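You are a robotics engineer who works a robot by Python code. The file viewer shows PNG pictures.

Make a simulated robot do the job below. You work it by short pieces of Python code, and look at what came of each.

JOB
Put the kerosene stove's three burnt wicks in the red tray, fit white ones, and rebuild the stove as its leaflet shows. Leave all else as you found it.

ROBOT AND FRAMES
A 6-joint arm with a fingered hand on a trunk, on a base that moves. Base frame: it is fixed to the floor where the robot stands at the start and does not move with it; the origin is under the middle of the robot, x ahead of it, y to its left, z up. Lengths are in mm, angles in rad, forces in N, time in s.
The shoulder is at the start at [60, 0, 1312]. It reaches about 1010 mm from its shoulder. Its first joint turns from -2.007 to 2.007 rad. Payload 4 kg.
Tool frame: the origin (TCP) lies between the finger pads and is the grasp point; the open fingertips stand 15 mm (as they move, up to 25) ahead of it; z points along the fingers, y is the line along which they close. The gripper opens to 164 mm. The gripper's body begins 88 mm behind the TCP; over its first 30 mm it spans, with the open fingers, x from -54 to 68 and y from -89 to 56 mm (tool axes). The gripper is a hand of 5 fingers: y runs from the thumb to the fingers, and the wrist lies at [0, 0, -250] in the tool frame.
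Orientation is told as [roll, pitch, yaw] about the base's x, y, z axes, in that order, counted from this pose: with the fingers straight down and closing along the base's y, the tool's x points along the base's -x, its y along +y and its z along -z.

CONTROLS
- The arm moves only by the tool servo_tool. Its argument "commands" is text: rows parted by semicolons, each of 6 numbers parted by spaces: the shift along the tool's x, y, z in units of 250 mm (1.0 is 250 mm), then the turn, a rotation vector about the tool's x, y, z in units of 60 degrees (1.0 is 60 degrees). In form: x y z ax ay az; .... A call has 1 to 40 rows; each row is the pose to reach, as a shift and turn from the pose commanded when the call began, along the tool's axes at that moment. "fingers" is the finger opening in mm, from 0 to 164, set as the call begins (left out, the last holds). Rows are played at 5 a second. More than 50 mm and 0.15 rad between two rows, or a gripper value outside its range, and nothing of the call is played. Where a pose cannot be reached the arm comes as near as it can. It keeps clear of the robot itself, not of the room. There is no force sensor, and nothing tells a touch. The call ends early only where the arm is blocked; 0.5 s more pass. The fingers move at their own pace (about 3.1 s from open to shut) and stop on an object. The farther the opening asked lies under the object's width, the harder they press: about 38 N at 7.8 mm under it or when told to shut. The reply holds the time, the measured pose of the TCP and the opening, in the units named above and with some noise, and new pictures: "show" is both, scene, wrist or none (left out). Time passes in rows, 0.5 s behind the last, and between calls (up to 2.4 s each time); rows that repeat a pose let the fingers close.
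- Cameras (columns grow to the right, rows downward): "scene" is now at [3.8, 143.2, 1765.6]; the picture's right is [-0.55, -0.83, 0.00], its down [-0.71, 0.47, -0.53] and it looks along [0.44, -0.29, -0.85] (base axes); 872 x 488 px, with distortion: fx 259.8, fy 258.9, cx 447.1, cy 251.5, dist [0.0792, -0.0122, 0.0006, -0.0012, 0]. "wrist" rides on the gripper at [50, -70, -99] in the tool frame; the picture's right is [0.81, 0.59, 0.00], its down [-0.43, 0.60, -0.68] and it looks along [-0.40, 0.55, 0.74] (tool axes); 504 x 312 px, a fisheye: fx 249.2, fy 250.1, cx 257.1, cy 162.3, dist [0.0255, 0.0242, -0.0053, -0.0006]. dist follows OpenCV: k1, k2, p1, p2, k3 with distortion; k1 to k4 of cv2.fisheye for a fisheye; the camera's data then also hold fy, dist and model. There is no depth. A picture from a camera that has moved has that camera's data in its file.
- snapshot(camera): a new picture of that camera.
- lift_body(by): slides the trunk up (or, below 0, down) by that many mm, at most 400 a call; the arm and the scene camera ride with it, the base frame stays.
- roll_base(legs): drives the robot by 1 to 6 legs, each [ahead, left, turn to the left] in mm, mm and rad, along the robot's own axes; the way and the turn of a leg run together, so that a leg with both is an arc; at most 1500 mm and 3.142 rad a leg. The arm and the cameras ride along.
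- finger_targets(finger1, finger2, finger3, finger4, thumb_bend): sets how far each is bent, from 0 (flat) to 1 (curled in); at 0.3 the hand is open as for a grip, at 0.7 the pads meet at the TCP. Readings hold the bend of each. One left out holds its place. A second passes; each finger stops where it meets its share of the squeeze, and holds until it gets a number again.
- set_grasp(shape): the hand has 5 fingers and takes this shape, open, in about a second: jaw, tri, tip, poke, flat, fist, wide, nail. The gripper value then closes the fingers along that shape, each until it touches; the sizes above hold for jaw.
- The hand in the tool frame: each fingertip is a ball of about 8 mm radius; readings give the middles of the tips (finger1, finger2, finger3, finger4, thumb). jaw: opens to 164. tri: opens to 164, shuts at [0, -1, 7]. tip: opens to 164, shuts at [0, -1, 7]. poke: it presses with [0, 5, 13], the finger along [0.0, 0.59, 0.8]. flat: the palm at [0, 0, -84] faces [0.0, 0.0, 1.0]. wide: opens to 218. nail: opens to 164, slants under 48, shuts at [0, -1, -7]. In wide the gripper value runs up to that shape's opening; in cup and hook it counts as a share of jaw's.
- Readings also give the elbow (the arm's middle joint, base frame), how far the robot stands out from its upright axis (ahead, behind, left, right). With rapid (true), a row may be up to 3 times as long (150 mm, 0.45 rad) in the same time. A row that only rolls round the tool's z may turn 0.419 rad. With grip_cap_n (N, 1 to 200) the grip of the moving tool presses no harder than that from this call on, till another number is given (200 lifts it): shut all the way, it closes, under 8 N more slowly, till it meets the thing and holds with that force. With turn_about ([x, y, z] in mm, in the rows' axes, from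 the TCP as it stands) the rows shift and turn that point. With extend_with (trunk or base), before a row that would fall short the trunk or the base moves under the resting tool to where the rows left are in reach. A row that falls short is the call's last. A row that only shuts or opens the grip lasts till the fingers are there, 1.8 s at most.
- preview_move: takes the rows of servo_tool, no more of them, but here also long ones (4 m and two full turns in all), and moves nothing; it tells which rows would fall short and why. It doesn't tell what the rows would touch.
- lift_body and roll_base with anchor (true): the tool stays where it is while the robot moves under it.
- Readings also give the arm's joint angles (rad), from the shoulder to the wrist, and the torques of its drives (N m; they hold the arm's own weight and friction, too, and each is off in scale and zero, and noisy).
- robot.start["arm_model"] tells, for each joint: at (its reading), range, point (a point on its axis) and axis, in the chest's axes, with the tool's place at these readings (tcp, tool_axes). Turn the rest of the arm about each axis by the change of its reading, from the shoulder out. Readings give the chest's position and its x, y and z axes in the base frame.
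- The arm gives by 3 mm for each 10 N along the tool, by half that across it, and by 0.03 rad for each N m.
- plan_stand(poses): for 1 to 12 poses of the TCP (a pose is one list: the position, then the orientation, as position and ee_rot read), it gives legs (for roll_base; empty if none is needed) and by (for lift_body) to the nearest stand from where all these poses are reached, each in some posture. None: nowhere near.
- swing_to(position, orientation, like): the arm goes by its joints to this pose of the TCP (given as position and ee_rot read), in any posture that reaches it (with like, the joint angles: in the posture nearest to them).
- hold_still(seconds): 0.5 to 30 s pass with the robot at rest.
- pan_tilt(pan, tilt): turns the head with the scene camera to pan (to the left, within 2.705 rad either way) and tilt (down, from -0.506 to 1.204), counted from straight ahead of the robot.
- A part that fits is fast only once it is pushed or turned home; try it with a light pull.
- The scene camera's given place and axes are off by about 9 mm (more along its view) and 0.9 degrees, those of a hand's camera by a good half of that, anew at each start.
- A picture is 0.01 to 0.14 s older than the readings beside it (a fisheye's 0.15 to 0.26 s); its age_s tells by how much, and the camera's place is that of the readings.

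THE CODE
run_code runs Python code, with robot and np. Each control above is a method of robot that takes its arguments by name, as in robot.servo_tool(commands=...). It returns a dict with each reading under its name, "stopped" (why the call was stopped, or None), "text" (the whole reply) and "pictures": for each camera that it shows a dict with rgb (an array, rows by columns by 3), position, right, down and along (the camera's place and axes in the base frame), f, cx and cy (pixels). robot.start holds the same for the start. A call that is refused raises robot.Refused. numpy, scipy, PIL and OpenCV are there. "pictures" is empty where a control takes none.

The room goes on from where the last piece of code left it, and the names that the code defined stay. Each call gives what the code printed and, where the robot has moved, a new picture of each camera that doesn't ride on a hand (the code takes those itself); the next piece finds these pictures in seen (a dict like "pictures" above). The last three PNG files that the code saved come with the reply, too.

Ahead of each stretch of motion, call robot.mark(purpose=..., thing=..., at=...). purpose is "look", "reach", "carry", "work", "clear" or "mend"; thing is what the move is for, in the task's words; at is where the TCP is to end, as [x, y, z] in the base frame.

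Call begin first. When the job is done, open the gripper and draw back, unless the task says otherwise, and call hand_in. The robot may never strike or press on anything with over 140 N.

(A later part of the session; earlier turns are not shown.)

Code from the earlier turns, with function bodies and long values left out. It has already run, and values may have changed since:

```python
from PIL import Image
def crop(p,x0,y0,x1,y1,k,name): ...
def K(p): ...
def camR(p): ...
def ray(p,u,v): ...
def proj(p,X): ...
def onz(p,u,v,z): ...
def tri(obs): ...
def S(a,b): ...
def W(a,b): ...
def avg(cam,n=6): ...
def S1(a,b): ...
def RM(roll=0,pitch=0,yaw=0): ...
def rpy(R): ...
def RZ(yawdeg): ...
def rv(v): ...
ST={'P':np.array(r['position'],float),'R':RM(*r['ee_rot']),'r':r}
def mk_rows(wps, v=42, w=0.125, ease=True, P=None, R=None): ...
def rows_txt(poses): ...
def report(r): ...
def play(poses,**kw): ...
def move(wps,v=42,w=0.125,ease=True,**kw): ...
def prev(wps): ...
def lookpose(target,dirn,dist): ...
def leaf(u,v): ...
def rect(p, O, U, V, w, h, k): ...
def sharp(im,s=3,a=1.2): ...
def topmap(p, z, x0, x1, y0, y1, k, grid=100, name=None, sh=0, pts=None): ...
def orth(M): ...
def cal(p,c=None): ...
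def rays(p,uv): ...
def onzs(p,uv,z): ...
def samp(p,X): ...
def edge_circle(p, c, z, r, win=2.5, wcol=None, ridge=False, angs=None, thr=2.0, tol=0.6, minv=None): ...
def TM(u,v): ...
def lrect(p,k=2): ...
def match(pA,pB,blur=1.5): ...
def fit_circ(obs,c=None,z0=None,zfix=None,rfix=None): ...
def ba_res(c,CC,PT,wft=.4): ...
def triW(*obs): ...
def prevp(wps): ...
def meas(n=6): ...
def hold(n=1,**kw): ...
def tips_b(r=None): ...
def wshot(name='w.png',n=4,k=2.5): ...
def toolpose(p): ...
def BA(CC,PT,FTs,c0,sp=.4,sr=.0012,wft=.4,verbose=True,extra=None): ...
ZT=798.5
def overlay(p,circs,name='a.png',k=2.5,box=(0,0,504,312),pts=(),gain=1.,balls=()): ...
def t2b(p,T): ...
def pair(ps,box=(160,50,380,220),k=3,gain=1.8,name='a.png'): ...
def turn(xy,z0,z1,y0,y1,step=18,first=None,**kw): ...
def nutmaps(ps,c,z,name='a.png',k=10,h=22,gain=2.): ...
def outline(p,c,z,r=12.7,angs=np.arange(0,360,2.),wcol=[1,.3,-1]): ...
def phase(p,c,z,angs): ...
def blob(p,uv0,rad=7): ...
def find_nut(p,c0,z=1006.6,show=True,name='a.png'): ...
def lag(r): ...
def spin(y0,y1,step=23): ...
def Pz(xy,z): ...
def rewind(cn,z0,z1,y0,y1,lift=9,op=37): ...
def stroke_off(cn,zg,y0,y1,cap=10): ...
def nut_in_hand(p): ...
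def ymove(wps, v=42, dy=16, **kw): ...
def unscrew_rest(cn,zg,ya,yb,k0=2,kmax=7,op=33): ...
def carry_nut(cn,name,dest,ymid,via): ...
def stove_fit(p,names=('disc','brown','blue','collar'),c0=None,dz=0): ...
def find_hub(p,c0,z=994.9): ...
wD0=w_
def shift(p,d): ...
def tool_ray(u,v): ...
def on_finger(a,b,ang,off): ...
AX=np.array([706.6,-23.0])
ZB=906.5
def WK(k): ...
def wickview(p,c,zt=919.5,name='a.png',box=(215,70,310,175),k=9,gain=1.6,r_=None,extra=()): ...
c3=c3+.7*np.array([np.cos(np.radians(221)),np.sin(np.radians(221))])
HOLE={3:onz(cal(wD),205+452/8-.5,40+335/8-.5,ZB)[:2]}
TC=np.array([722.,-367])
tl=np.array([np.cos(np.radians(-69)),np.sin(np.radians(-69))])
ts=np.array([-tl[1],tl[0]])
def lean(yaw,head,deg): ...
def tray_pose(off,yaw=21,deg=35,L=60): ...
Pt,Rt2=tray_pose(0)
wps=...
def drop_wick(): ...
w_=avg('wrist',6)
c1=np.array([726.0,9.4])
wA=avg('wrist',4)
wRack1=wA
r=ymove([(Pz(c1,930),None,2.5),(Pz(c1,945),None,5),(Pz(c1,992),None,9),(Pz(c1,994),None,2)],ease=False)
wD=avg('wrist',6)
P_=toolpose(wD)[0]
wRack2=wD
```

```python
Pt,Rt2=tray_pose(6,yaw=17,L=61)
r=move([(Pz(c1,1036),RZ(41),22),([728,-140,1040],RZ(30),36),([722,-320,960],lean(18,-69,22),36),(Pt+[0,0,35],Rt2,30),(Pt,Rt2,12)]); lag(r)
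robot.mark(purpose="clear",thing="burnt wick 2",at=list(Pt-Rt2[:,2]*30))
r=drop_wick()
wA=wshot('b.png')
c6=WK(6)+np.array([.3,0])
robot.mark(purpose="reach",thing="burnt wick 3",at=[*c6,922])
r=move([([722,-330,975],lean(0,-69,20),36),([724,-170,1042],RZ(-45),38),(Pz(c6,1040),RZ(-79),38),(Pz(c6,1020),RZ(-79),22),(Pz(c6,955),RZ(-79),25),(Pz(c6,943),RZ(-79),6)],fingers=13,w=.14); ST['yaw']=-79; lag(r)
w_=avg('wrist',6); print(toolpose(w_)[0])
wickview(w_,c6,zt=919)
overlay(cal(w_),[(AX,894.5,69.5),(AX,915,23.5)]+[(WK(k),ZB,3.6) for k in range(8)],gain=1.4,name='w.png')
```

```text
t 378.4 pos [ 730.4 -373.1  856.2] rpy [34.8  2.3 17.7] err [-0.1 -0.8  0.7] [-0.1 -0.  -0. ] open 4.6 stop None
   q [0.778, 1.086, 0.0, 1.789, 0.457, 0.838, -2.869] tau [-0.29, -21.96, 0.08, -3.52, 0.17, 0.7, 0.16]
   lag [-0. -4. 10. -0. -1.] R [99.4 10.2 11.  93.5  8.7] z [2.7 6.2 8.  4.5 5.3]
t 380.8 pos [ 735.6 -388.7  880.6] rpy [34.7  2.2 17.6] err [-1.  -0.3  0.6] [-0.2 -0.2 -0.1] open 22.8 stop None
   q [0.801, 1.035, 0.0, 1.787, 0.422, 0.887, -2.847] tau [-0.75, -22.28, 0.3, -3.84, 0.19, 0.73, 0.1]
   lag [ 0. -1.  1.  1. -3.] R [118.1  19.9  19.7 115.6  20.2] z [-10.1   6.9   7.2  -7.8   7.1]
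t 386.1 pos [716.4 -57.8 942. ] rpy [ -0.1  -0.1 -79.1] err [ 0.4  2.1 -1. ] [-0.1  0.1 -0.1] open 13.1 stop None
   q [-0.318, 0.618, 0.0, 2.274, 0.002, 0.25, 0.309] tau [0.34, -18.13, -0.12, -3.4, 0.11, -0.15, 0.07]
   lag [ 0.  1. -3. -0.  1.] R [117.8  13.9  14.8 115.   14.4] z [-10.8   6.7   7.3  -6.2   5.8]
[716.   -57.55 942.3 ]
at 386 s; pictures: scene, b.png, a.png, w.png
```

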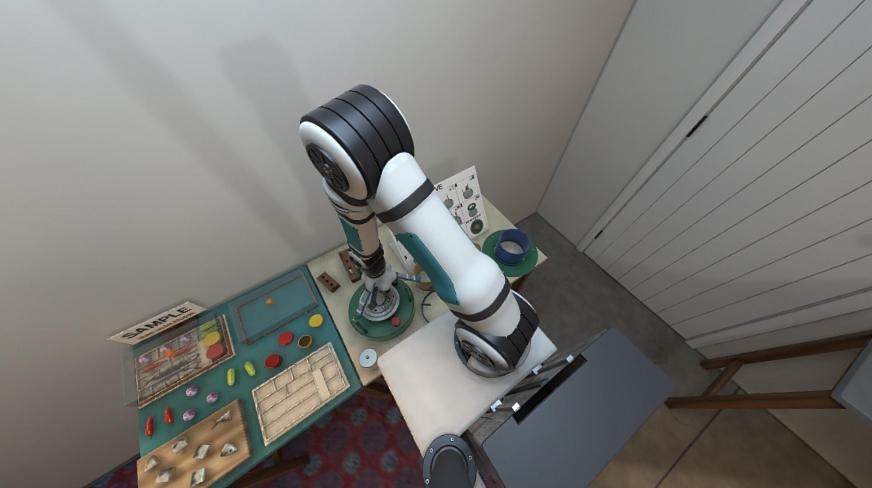

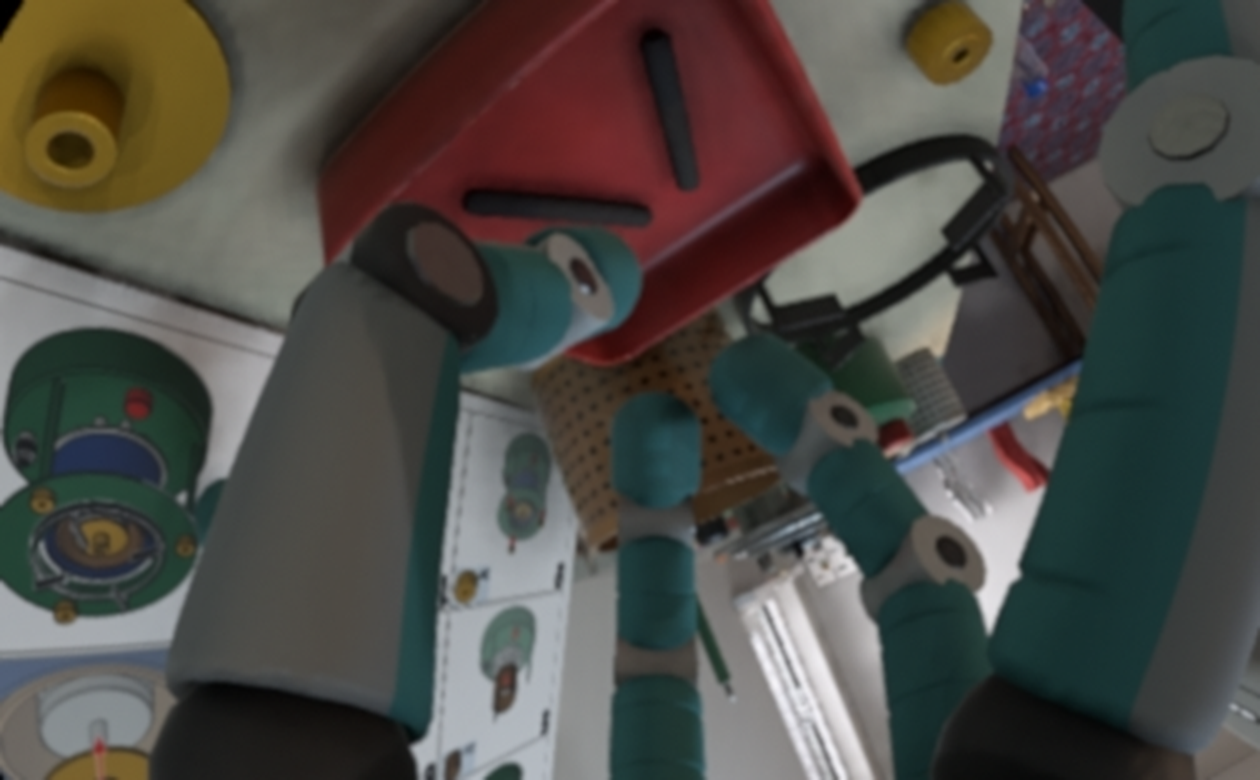

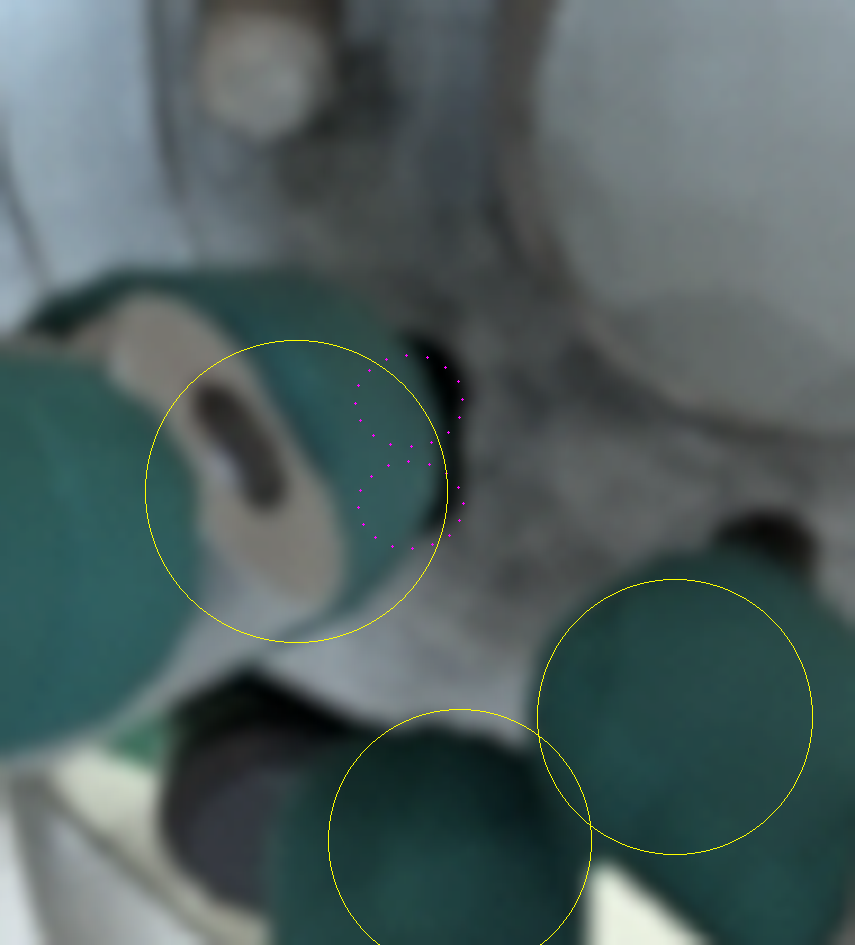

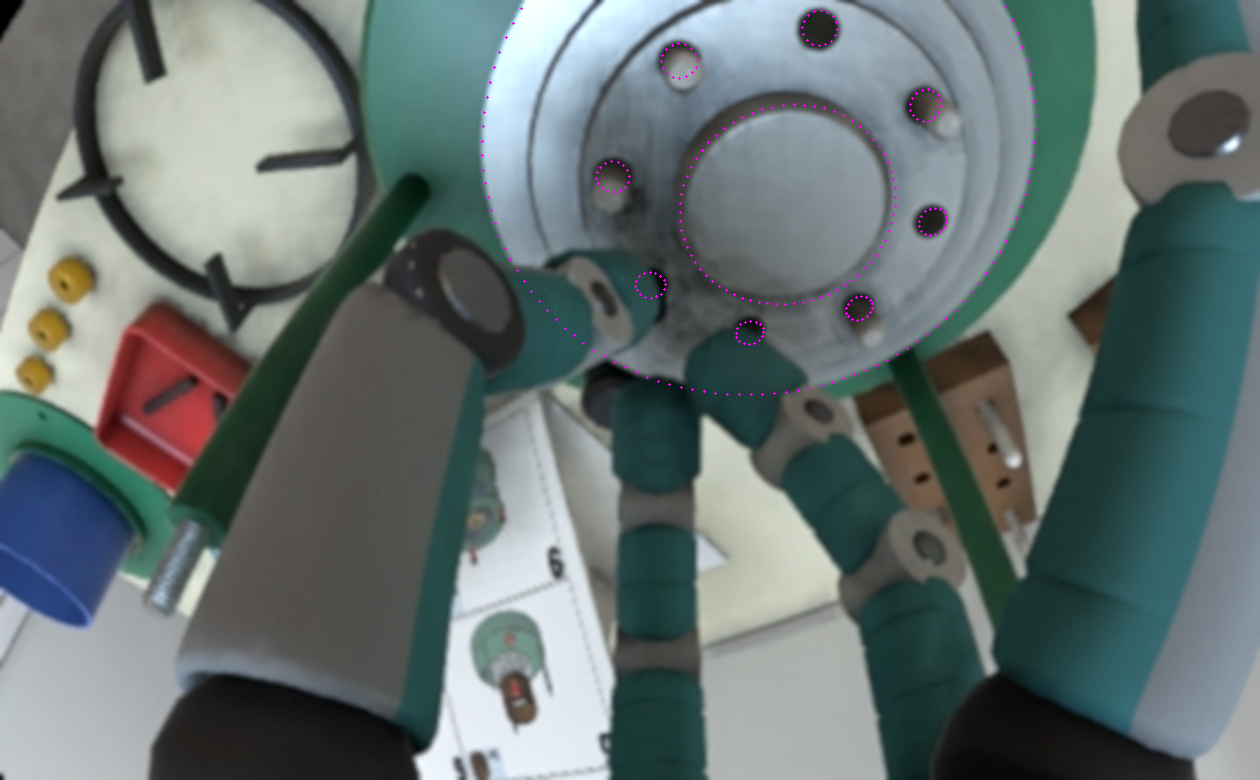

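```python
wRack3=w_
c6=np.array([715.0,-60.8])
r=ymove([(Pz(c6,938),None,5),(Pz(c6,928),None,5),(Pz(c6,922.3),None,3)],ease=False); lag(r)
wA=avg('wrist',4); print(toolpose(wA)[0])
r=hold(2,fingers=0,grip_cap_n=10); lag(r)
wB=avg('wrist',4)
robot.mark(purpose="carry",thing="burnt wick 3",at=[725,-374,855])
r=ymove([(Pz(c6,930),None,2.5),(Pz(c6,945),None,5),(Pz(c6,992),None,9),(Pz(c6,994),None,2)],ease=False); lag(r)
wD=avg('wrist',6); P_=toolpose(wD)[0]; print(P_); wRack4=wD
pair([wA,wB],box=(215,70,310,185),k=5,gain=1.8,name='b.png')
overlay(cal(wD),[(P_[:2],P_[2]-z,3.3) for z in (3,59)]+[(WK(k),ZB,4) for k in (1,3,6)],k=6,box=(205,0,370,165),gain=1.5)
```

```text
t 387.3 pos [716.1 -61.2 924.3] rpy [ -0.1  -0.1 -79.1] err [ 1.1 -0.4  2. ] [-0.1  0.1 -0.1] open 13.1 stop None
   q [-0.314, 0.675, 0.0, 2.262, 0.003, 0.204, 0.304] tau [0.68, -17.65, -0.16, -2.33, 0.19, -0.08, 0.1]
   lag [ 0. -1. -3. -0.  1.] R [117.8  14.1  14.8 115.   14.4] z [-10.8   6.9   7.3  -6.2   5.8]
[713.88 -60.47 923.82]
t 388.2 pos [716.3 -62.2 923. ] rpy [  0.   -0.2 -79.2] err [ 1.3 -1.4  0.7] [-0.2 -0.  -0.2] open 6.0 stop None
   q [-0.312, 0.675, 0.0, 2.262, -0.002, 0.202, 0.309] tau [-0.63, -16.23, 0.01, -1.69, 0.04, 0.35, 0.14]
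   lag [-0. -1.  8. -0.  2.] R [116.9  10.4  10.5 112.7  10.9] z [-9.4  6.1  7.  -7.1  6.1]
t 391.4 pos [716.2 -61.2 995. ] rpy [ -0.2  -0.1 -79.2] err [ 1.2 -0.4  1. ] [-0.1  0.2 -0.2] open 5.5 stop None
   q [-0.312, 0.463, 0.0, 2.316, 0.002, 0.363, 0.305] tau [0.3, -16.02, 0.08, -4.59, 0.13, 0.05, 0.11]
   lag [ 0. -1.  5. -0.  5.] R [ 93.6  10.4   9.1 100.3   8.5] z [4.1 6.1 6.4 2.8 5.9]
[715.85 -60.27 995.24]
at 391 s; pictures: scene, b.png, a.png
```

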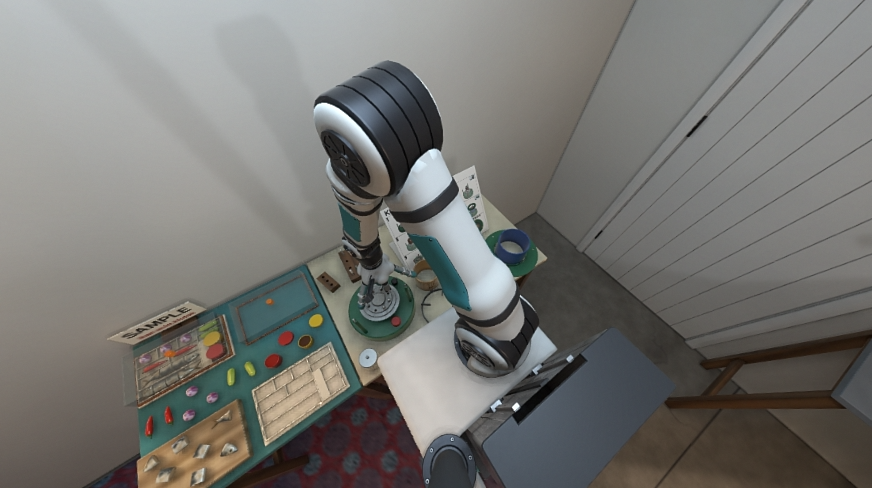

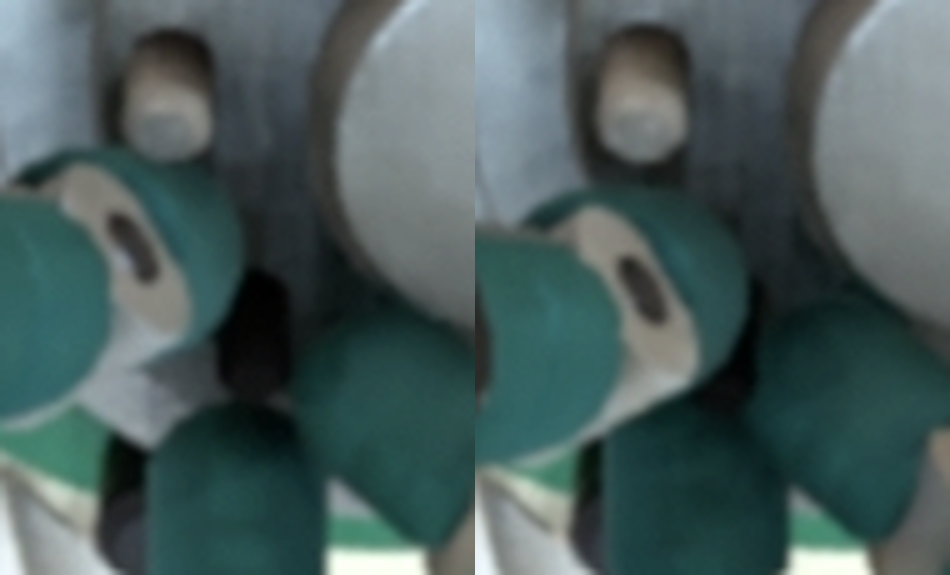

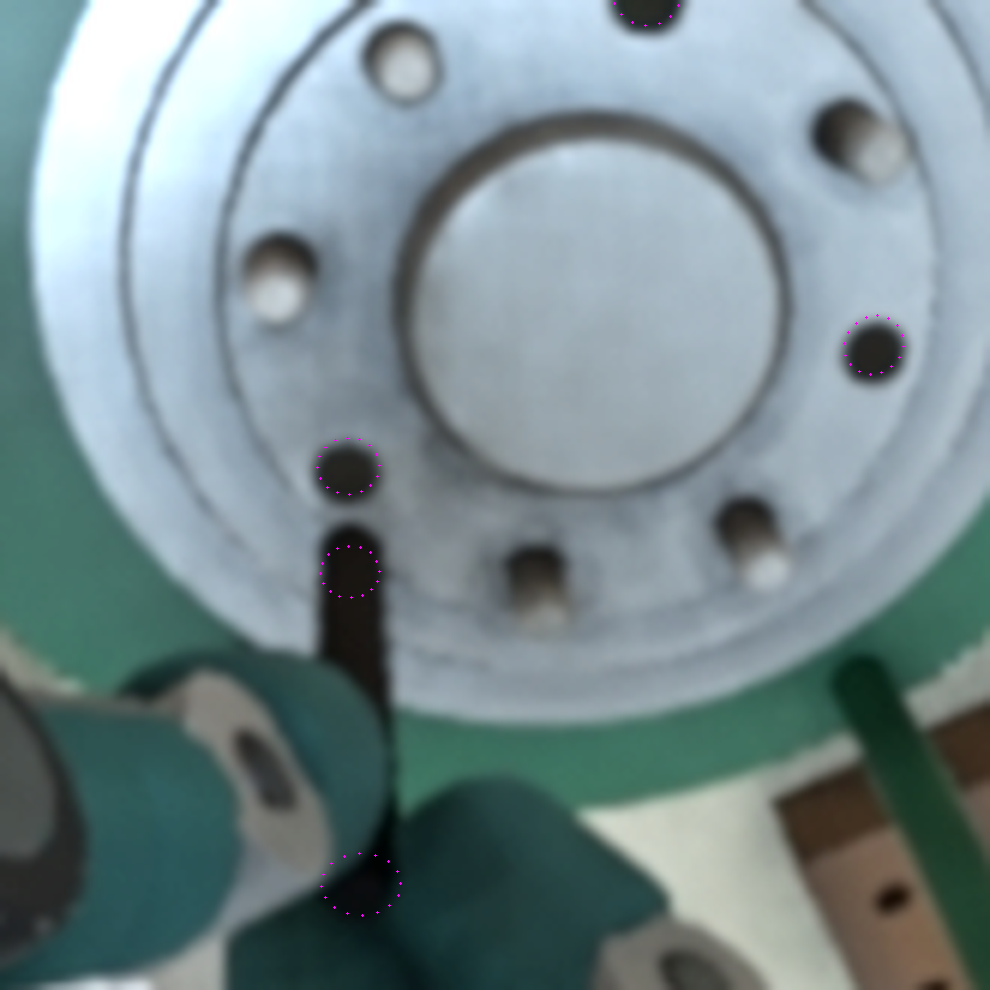

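```python
Pt,Rt2=tray_pose(-3,yaw=12,L=66)
r=move([(Pz(c6,1036),RZ(-77),22),([724,-160,1040],RZ(-45),36),([720,-320,960],lean(0,-69,22),36),(Pt+[0,0,35],Rt2,30),(Pt,Rt2,12)],w=.14); lag(r)
robot.mark(purpose="clear",thing="burnt wick 3",at=list(Pt-Rt2[:,2]*30))
r=drop_wick()
wA=wshot('b.png'); ST['yaw']=12
def cropm(items,name,k=5,gain=1.4):
    ims=[]
    for p_,(x0,y0,x1,y1) in items:
        ims.append(np.array(Image.fromarray(np.clip(p_['rgb'][y0:y1,x0:x1].astype(float)*gain,0,255).astype(np.uint8)).resize((int((x1-x0)*k),int((y1-y0)*k)),Image.LANCZOS)))
    Image.fromarray(np.hstack(ims)).save(name)
cropm([(wRack1,(0,20,140,160)),(wRack2,(0,20,140,160))],'a.png')
cropm([(wRack4,(310,100,450,240)),(wD0,(130,110,270,250))],'c.png')
```

```text
t 395.9 pos [ 722.4 -379.4  860.9] rpy [34.5  5.4 13.7] err [-0.7 -1.2  1.3] [-0.2  0.3  0.1] open 5.6 stop None
   q [0.799, 1.072, 0.0, 1.801, 0.433, 0.845, -2.78] tau [-0.31, -21.52, 0.38, -3.33, 0.16, 0.65, 0.13]
   lag [ 0. -1.  4. -0.  5.] R [ 93.6  10.4   9.9 100.3   8.5] z [4.1 6.1 8.  2.8 5.9]
t 398.9 pos [ 729.4 -393.8  885.9] rpy [34.5  5.4 13.6] err [0.1 0.5 1.8] [-0.2  0.2  0. ] open 22.8 stop None
   q [0.813, 1.021, 0.0, 1.799, 0.405, 0.892, -2.758] tau [0.11, -23.08, 0.33, -3.39, 0.36, 0.54, 0.13]
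   lag [-0. -1.  2. -0. -1.] R [112.5  19.6  19.8 117.9  19.2] z [-6.   7.2  6.5 -9.7  6.9]
at 399 s; pictures: scene, b.png, a.png, c.png
```

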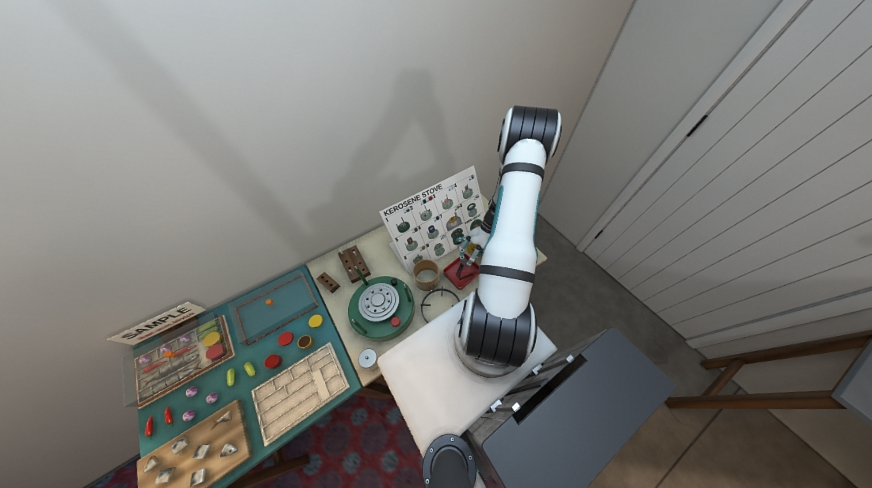

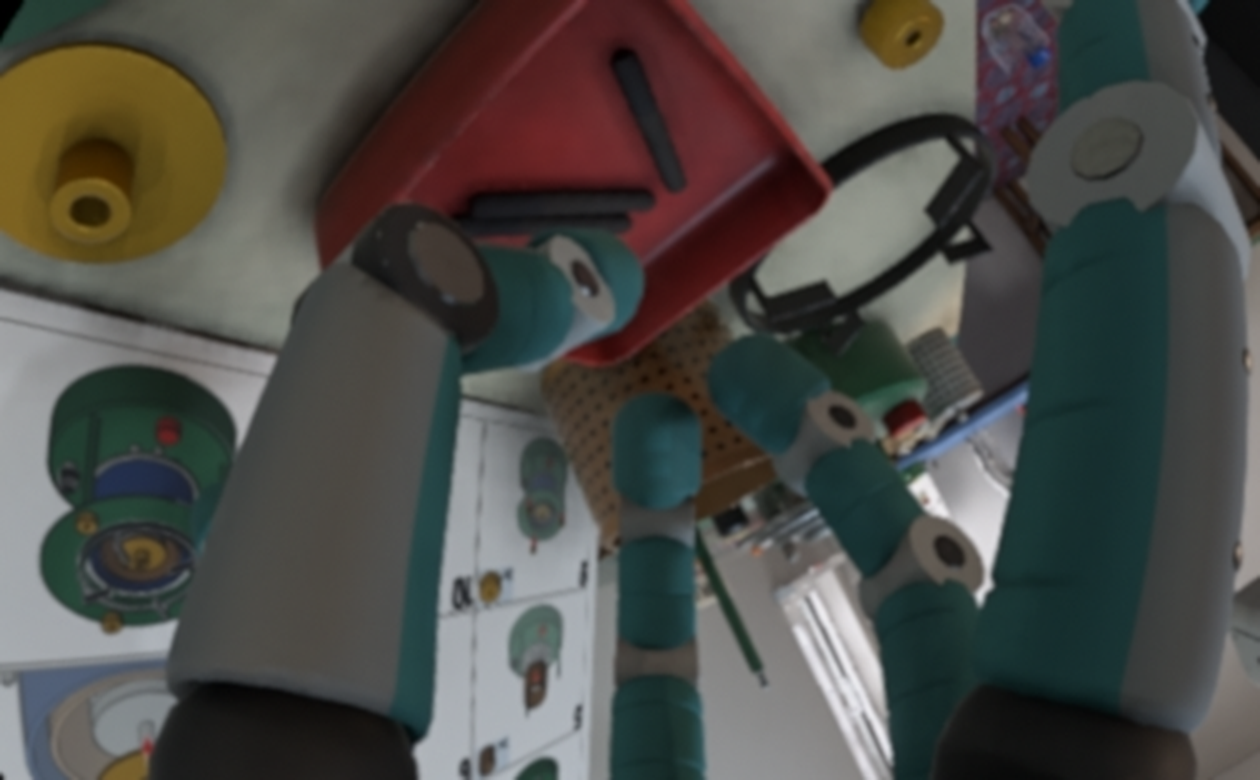

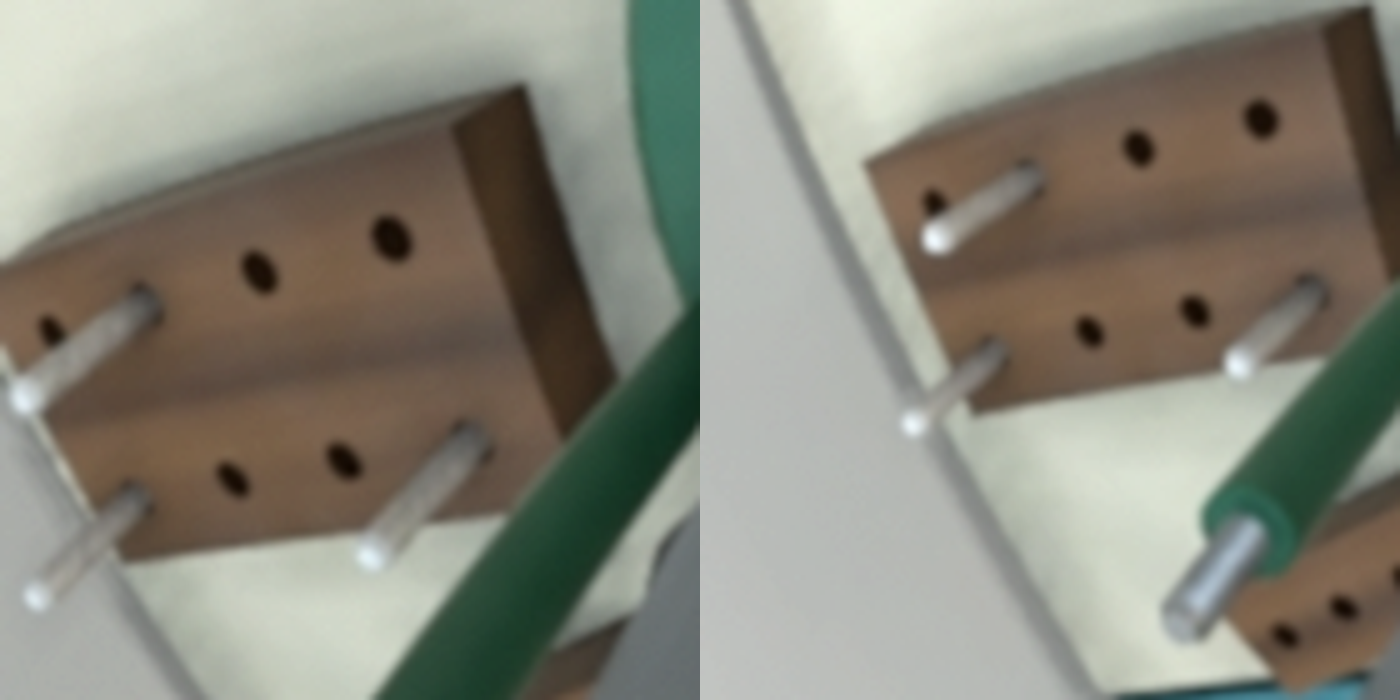

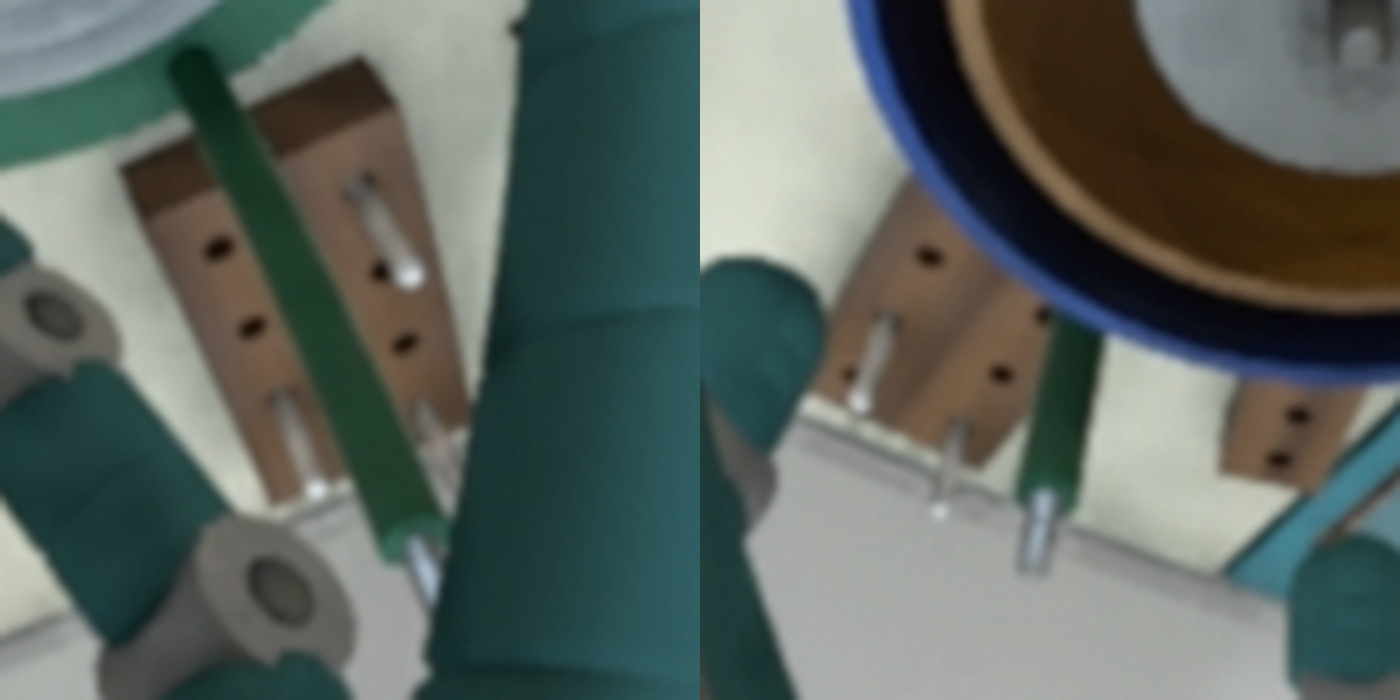

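```python
def U(x0,y0,a,b): return (x0+a/5-.5,y0+b/5-.5)
obs={'NL':[(wRack1,0,20,(372,553),(472,441)),(wRack2,0,20,(540,362),(608,292)),(wRack4,310,100,(409,273),(360,187))],
'RT':[(wRack1,0,20,(24,397),(143,305)),(wRack2,0,20,(237,238),(327,178)),(wRack4,310,100,(317,488),(282,400)),(wD0,130,110,(160,403),(185,320))],
'FL':[(wRack1,0,20,(37,597),(134,499)),(wRack2,0,20,(214,423),(293,353)),(wD0,130,110,(238,511),(257,425))]}
WW={}
for n,o in obs.items():
    t,e=tri([(cal(p),*U(x0,y0,*a)) for p,x0,y0,a,b in o]); b_,e2=tri([(cal(p),*U(x0,y0,*b)) for p,x0,y0,a,b in o])
    WW[n]=(t,b_); print(n,t.round(1),e,b_.round(1),e2)
```

```text
NL [886.6  44.2 866.8] [array([-0.7,  1.3]), array([-0.2, -0.9]), array([-0.1, -0.7])] [887.8  44.8 829.1] [array([-1.4,  1.3]), array([ 0.3, -0.9]), array([-0.1, -0.8])]
RT [961.    9.6 868. ] [array([-1.4,  1.6]), array([-0.5, -1. ]), array([-0.4, -1.2]), array([0.4, 0.1])] [961.3   9.2 831.8] [array([-1.4,  1. ]), array([-0.2, -1.2]), array([-0.5, -1. ]), array([0.7, 0.4])]
FL [997.7  59.9 862.7] [array([-0.6,  0.7]), array([-0.8, -0.6]), array([ 0.8, -0.6])] [995.7  58.4 827. ] [array([-0.4,  0.3]), array([-0.2, -1.1]), array([0.8, 0.2])]
at 399 s; pictures: none, as the robot has not moved
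```

```python
p8=avg('scene',6)
crop(p8,150,0,600,330,3,'s.png')
pts=[WW[n][0] for n in WW]+[WW[n][1] for n in WW]
overlay(cal(wRack4),[],'a.png',k=2.5,pts=pts,gain=1.3)
overlay(cal(wD0),[],'b.png',k=2.5,pts=pts,gain=1.3)
```

```text
at 399 s; pictures: s.png, a.png, b.png
```

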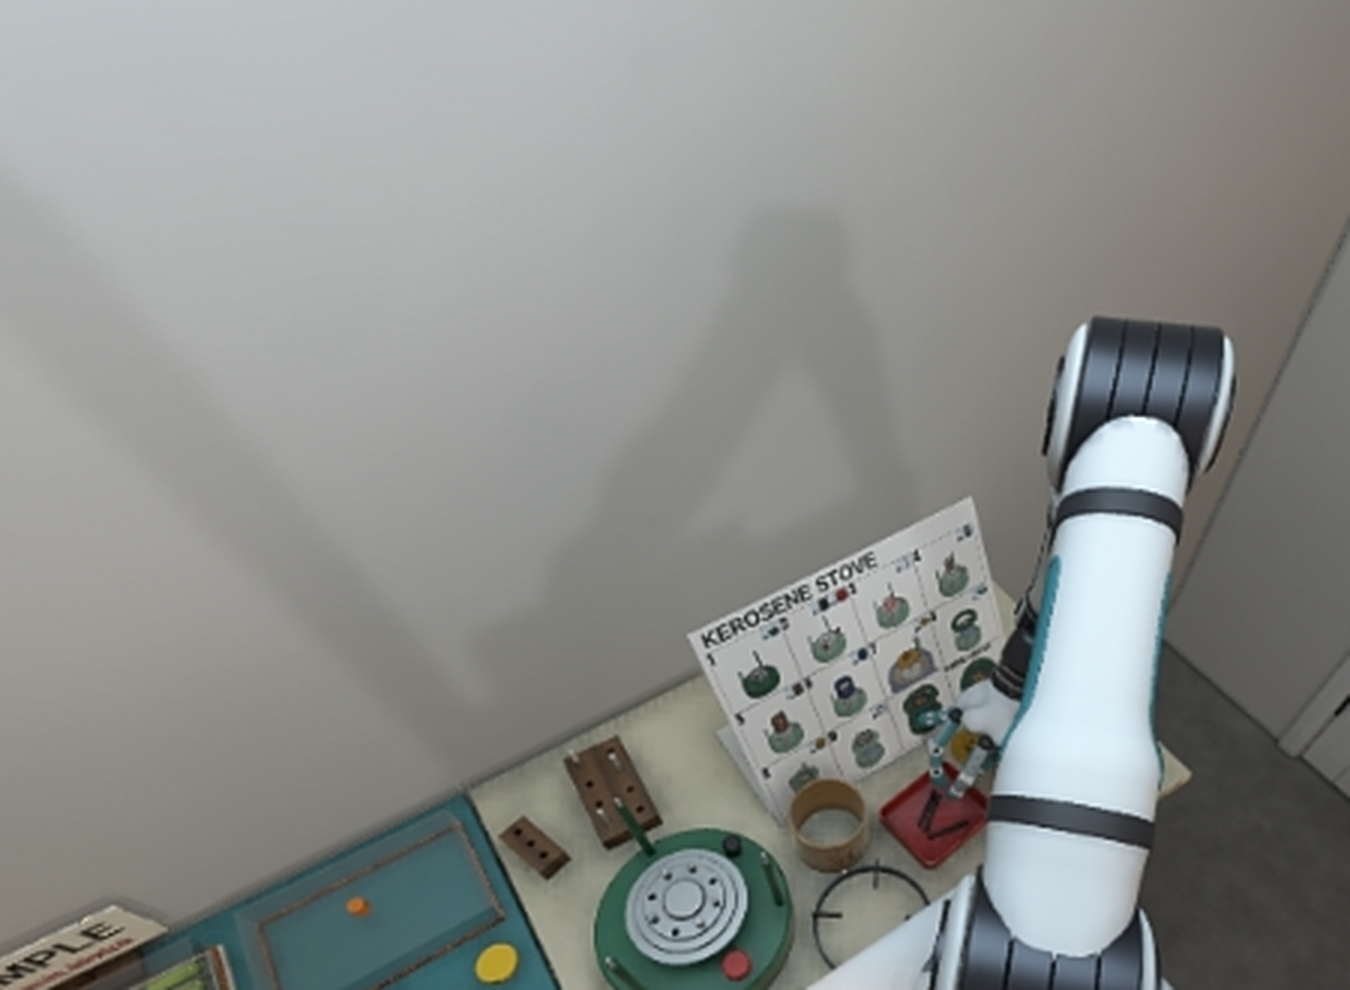

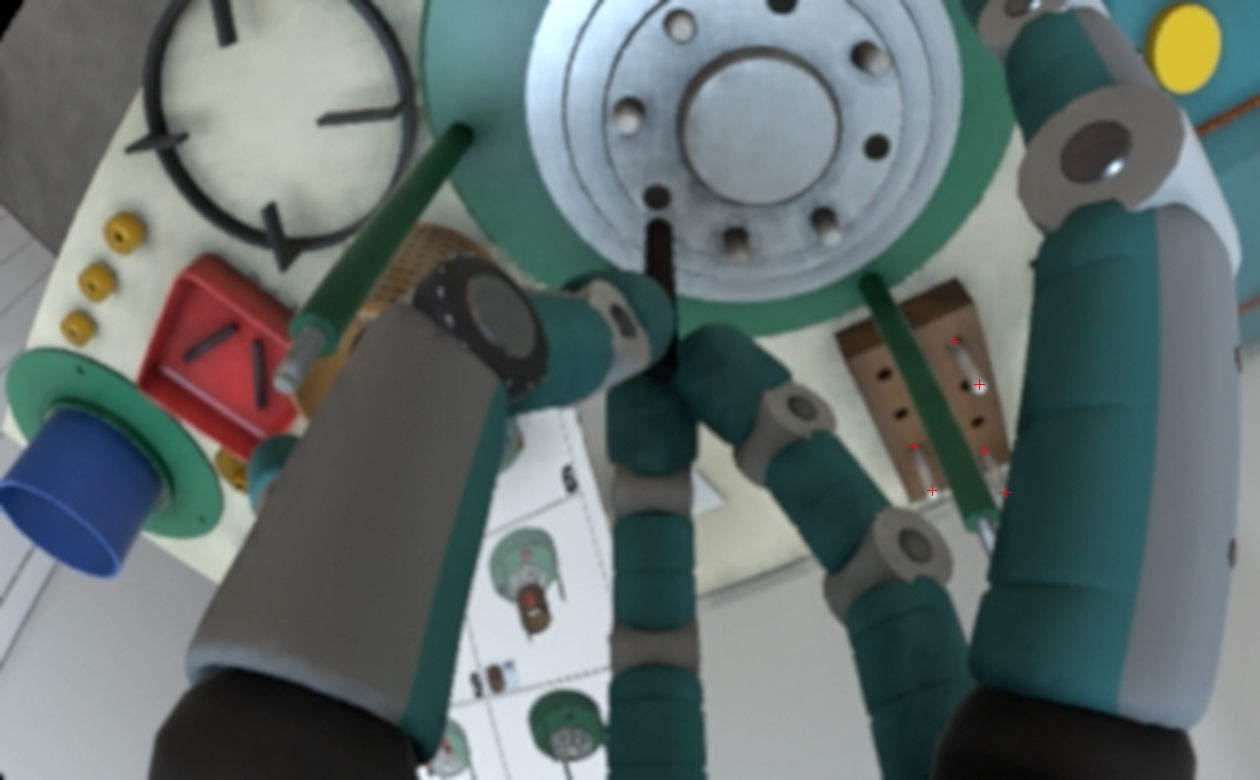

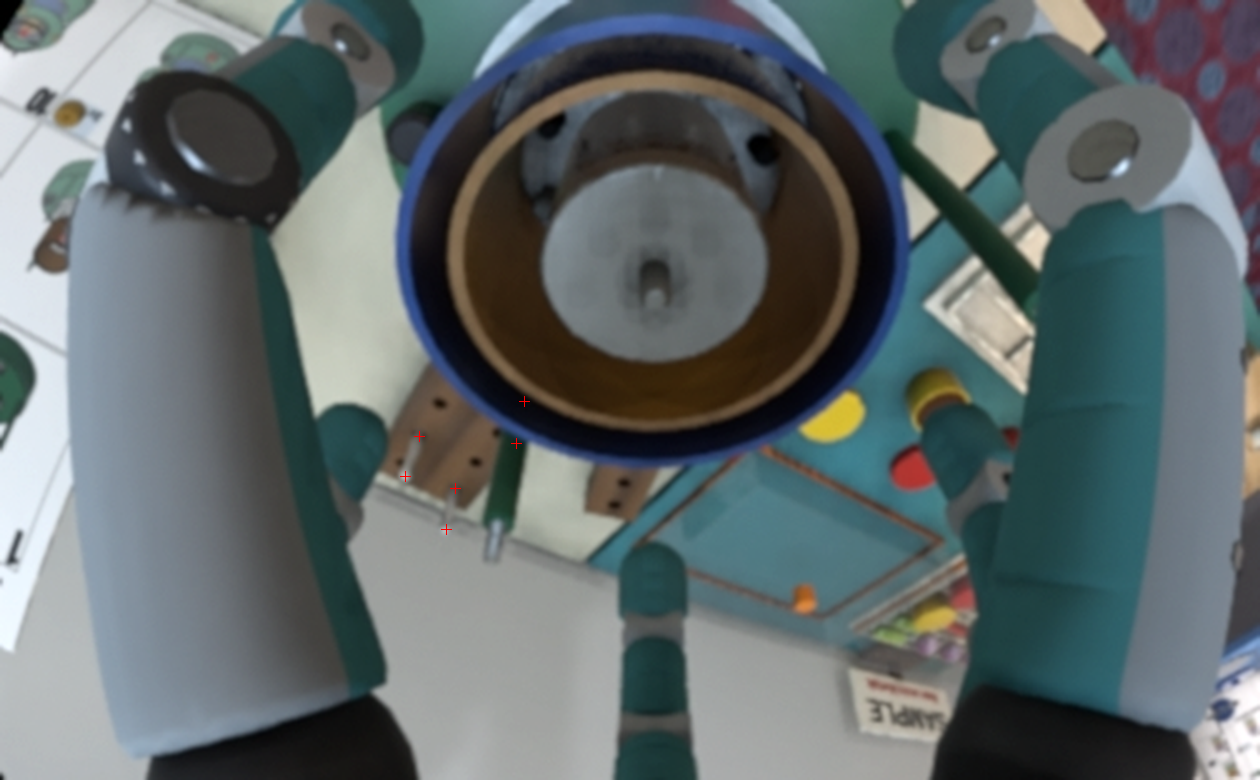

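```python
topmap(p8,ZT,760,1160,-250,250,2.5,grid=50,name='s.png')
topmap(cal(wD0),ZT,860,1160,-100,250,3,grid=50,name='a.png')
topmap(cal(wRack4),ZT,860,1160,-200,150,3,grid=50,name='b.png')
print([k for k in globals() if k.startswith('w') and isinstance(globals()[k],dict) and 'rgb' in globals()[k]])
```

```text
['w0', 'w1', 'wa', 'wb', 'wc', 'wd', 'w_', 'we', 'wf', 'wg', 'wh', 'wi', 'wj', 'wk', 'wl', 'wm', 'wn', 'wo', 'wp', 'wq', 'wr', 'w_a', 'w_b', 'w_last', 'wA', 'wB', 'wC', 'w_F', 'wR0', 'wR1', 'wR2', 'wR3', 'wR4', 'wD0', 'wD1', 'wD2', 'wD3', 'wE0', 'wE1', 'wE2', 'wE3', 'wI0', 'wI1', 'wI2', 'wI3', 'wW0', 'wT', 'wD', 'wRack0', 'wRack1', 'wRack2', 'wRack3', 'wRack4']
at 399 s; pictures: s.png, a.png, b.png
```

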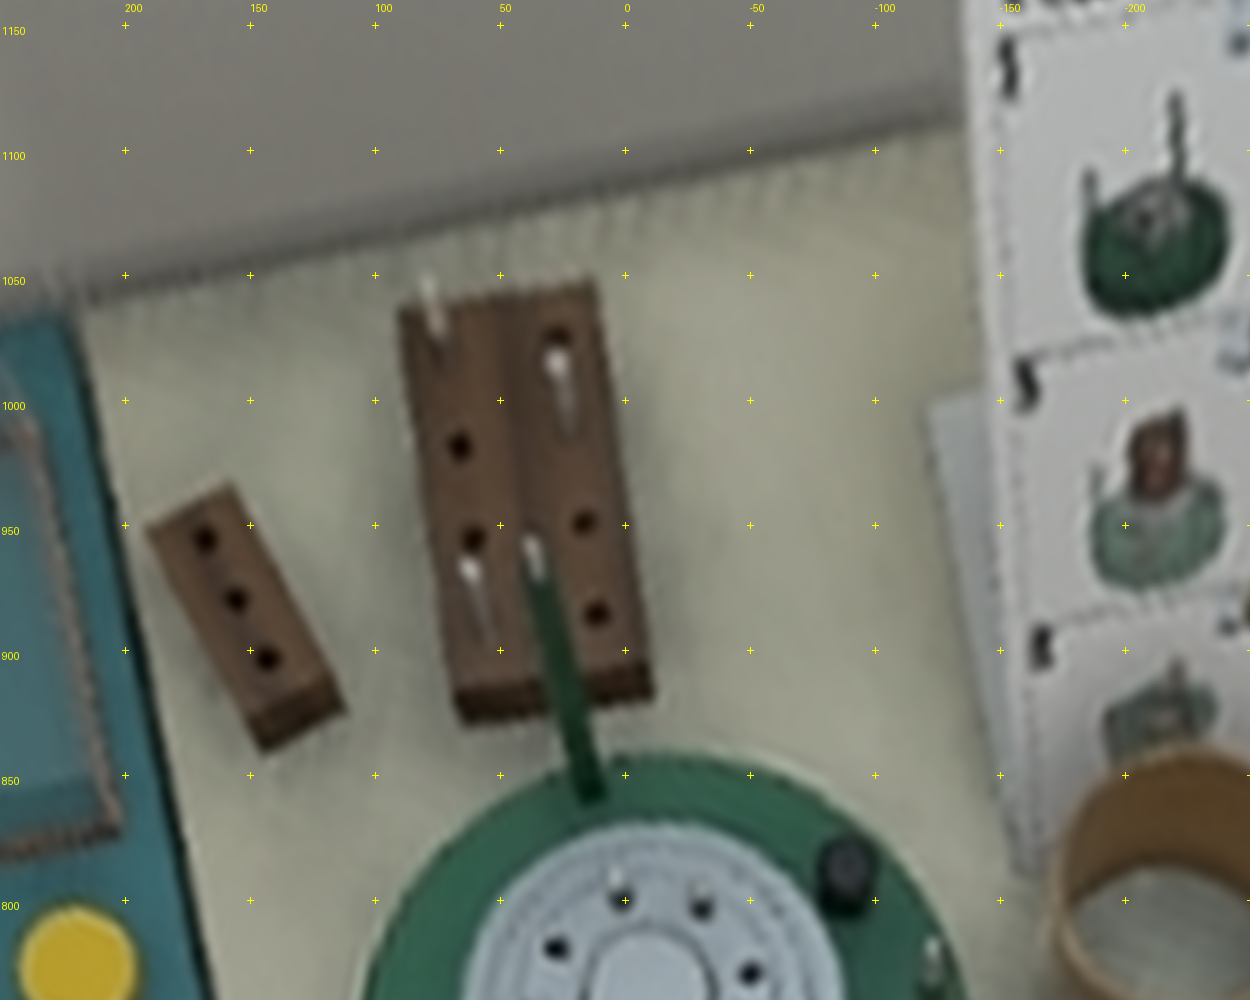

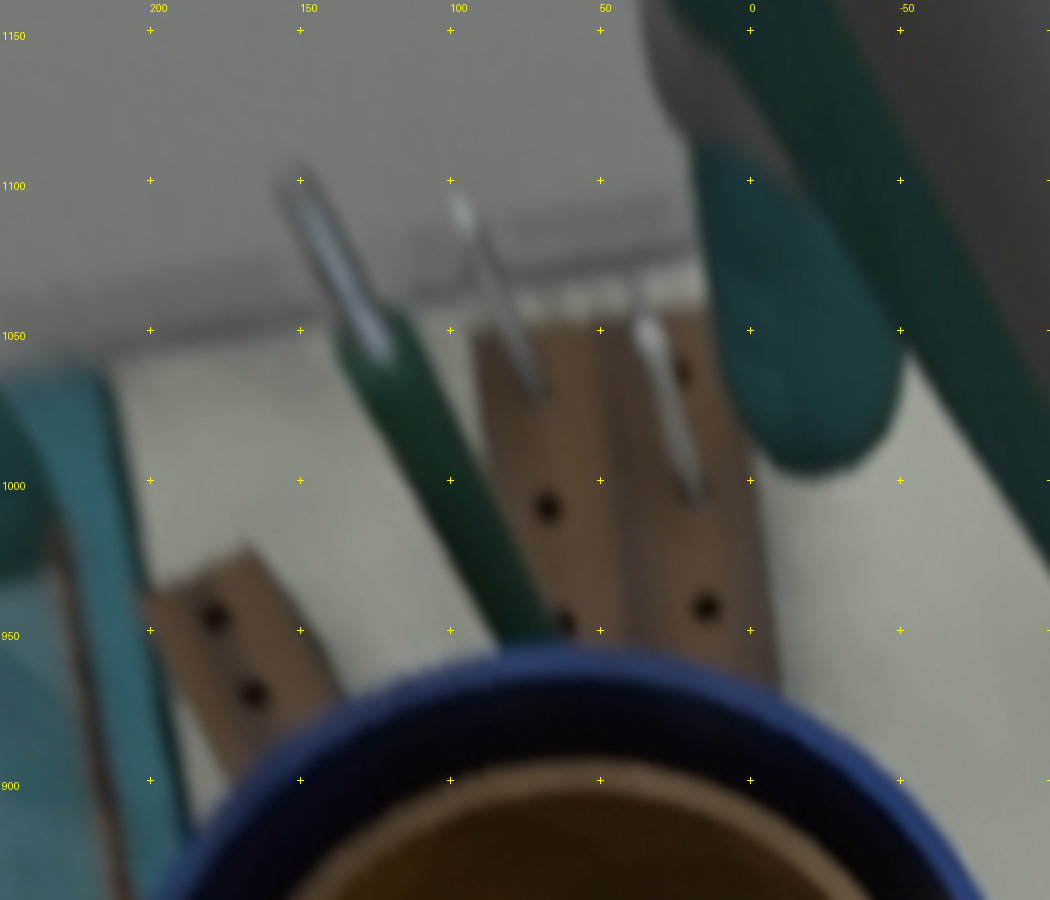

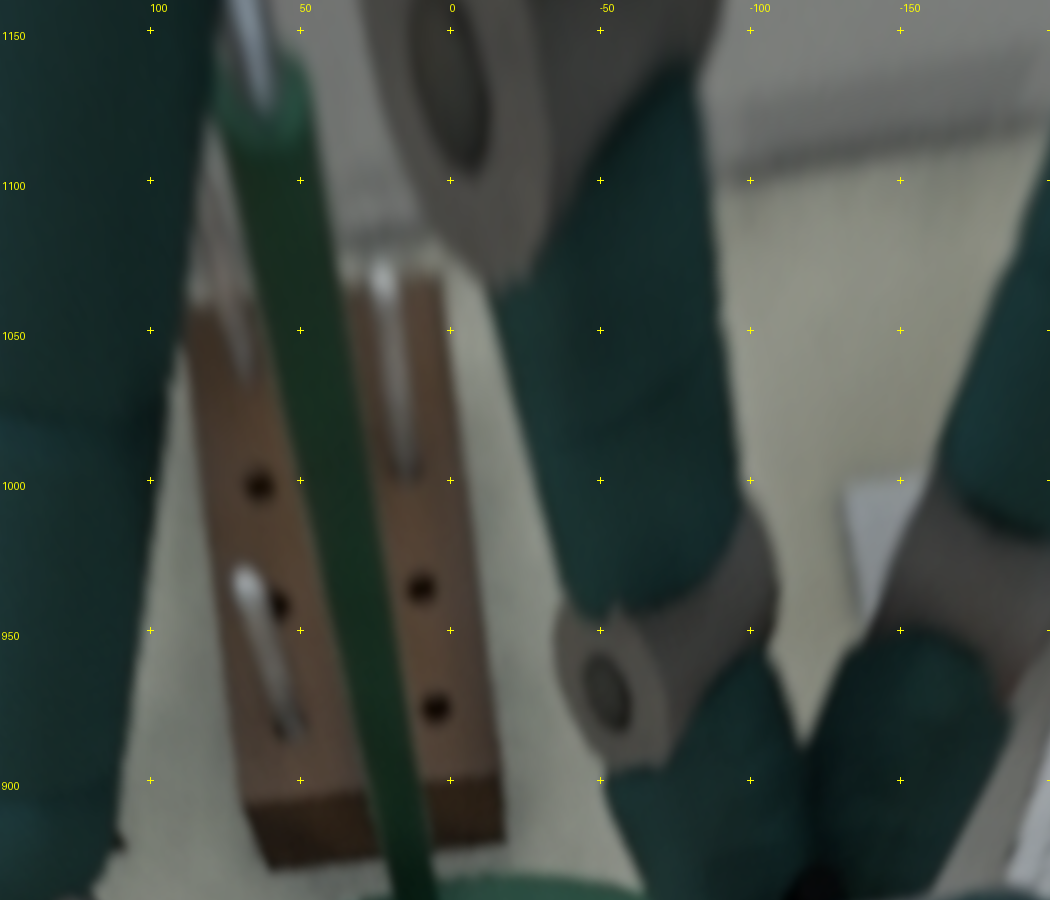

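```python
NL=np.array([887.,44.5])
wps=[([722,-330,975],lean(16,-69,20),38),([730,-160,1042],RZ(28),42),([790,-25,1045],RZ(40),42),([875,38,1032],RZ(44),40),([887,44.5,990],RZ(44),34),([887,44.5,915],RZ(44),30),([887,44.5,900],RZ(44),10)]
print(len(mk_rows(wps))); t=robot.preview_move(commands=rows_txt(mk_rows(wps)[:40]))['text']; print(t)
```

```text
21
every row is in reach
fingertips at the last pose, as now bent (base frame): [[835.0, -55.0, 906.0], [867.0, 48.0, 893.0], [885.0, 64.0, 893.0], [993.0, 96.0, 909.0], [900.0, 31.0, 893.0]]
at 399 s; pictures: scene
```

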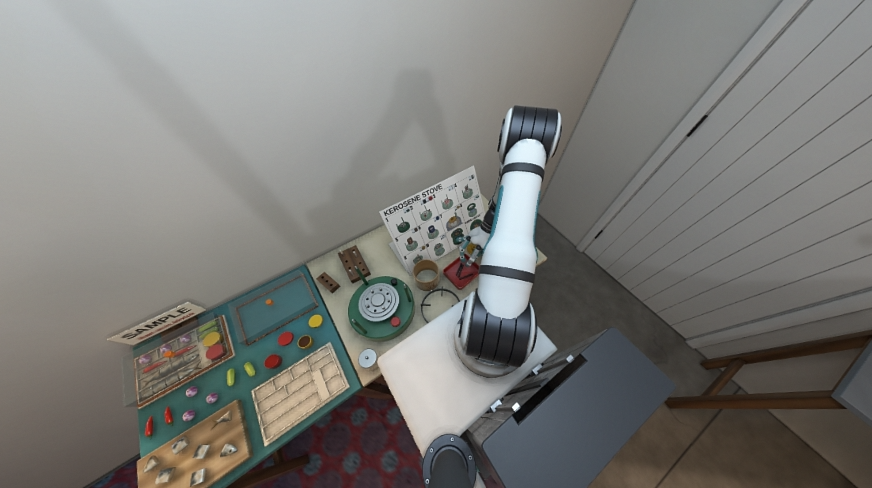

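```python
robot.mark(purpose='reach',thing='first white wick',at=[887,44.5,870])
r=move(wps,fingers=22); ST['yaw']=44
wN0=avg('wrist',4)
overlay(cal(wN0),[(NL,829,4),(NL,867,3.4)],'a.png',k=2.5,gain=1.3)
overlay(cal(wN0),[(NL,829,4),(NL,867,3.4)],'b.png',k=9,box=(205,50,315,160),gain=1.4)
```

```text
t 404.1 pos [888.2  44.3 902.2] rpy [-0.2  0.3 44.1] err [ 1.2 -0.2  2.2] [-0.3  0.1  0.1] open 22.6 stop None
   q [-0.333, 1.004, 0.0, 1.555, -0.002, 0.585, -1.82] tau [-0.01, -26.31, 0.04, -6.59, 0.18, -0.14, 0.1]
at 404 s; pictures: scene, a.png, b.png
```

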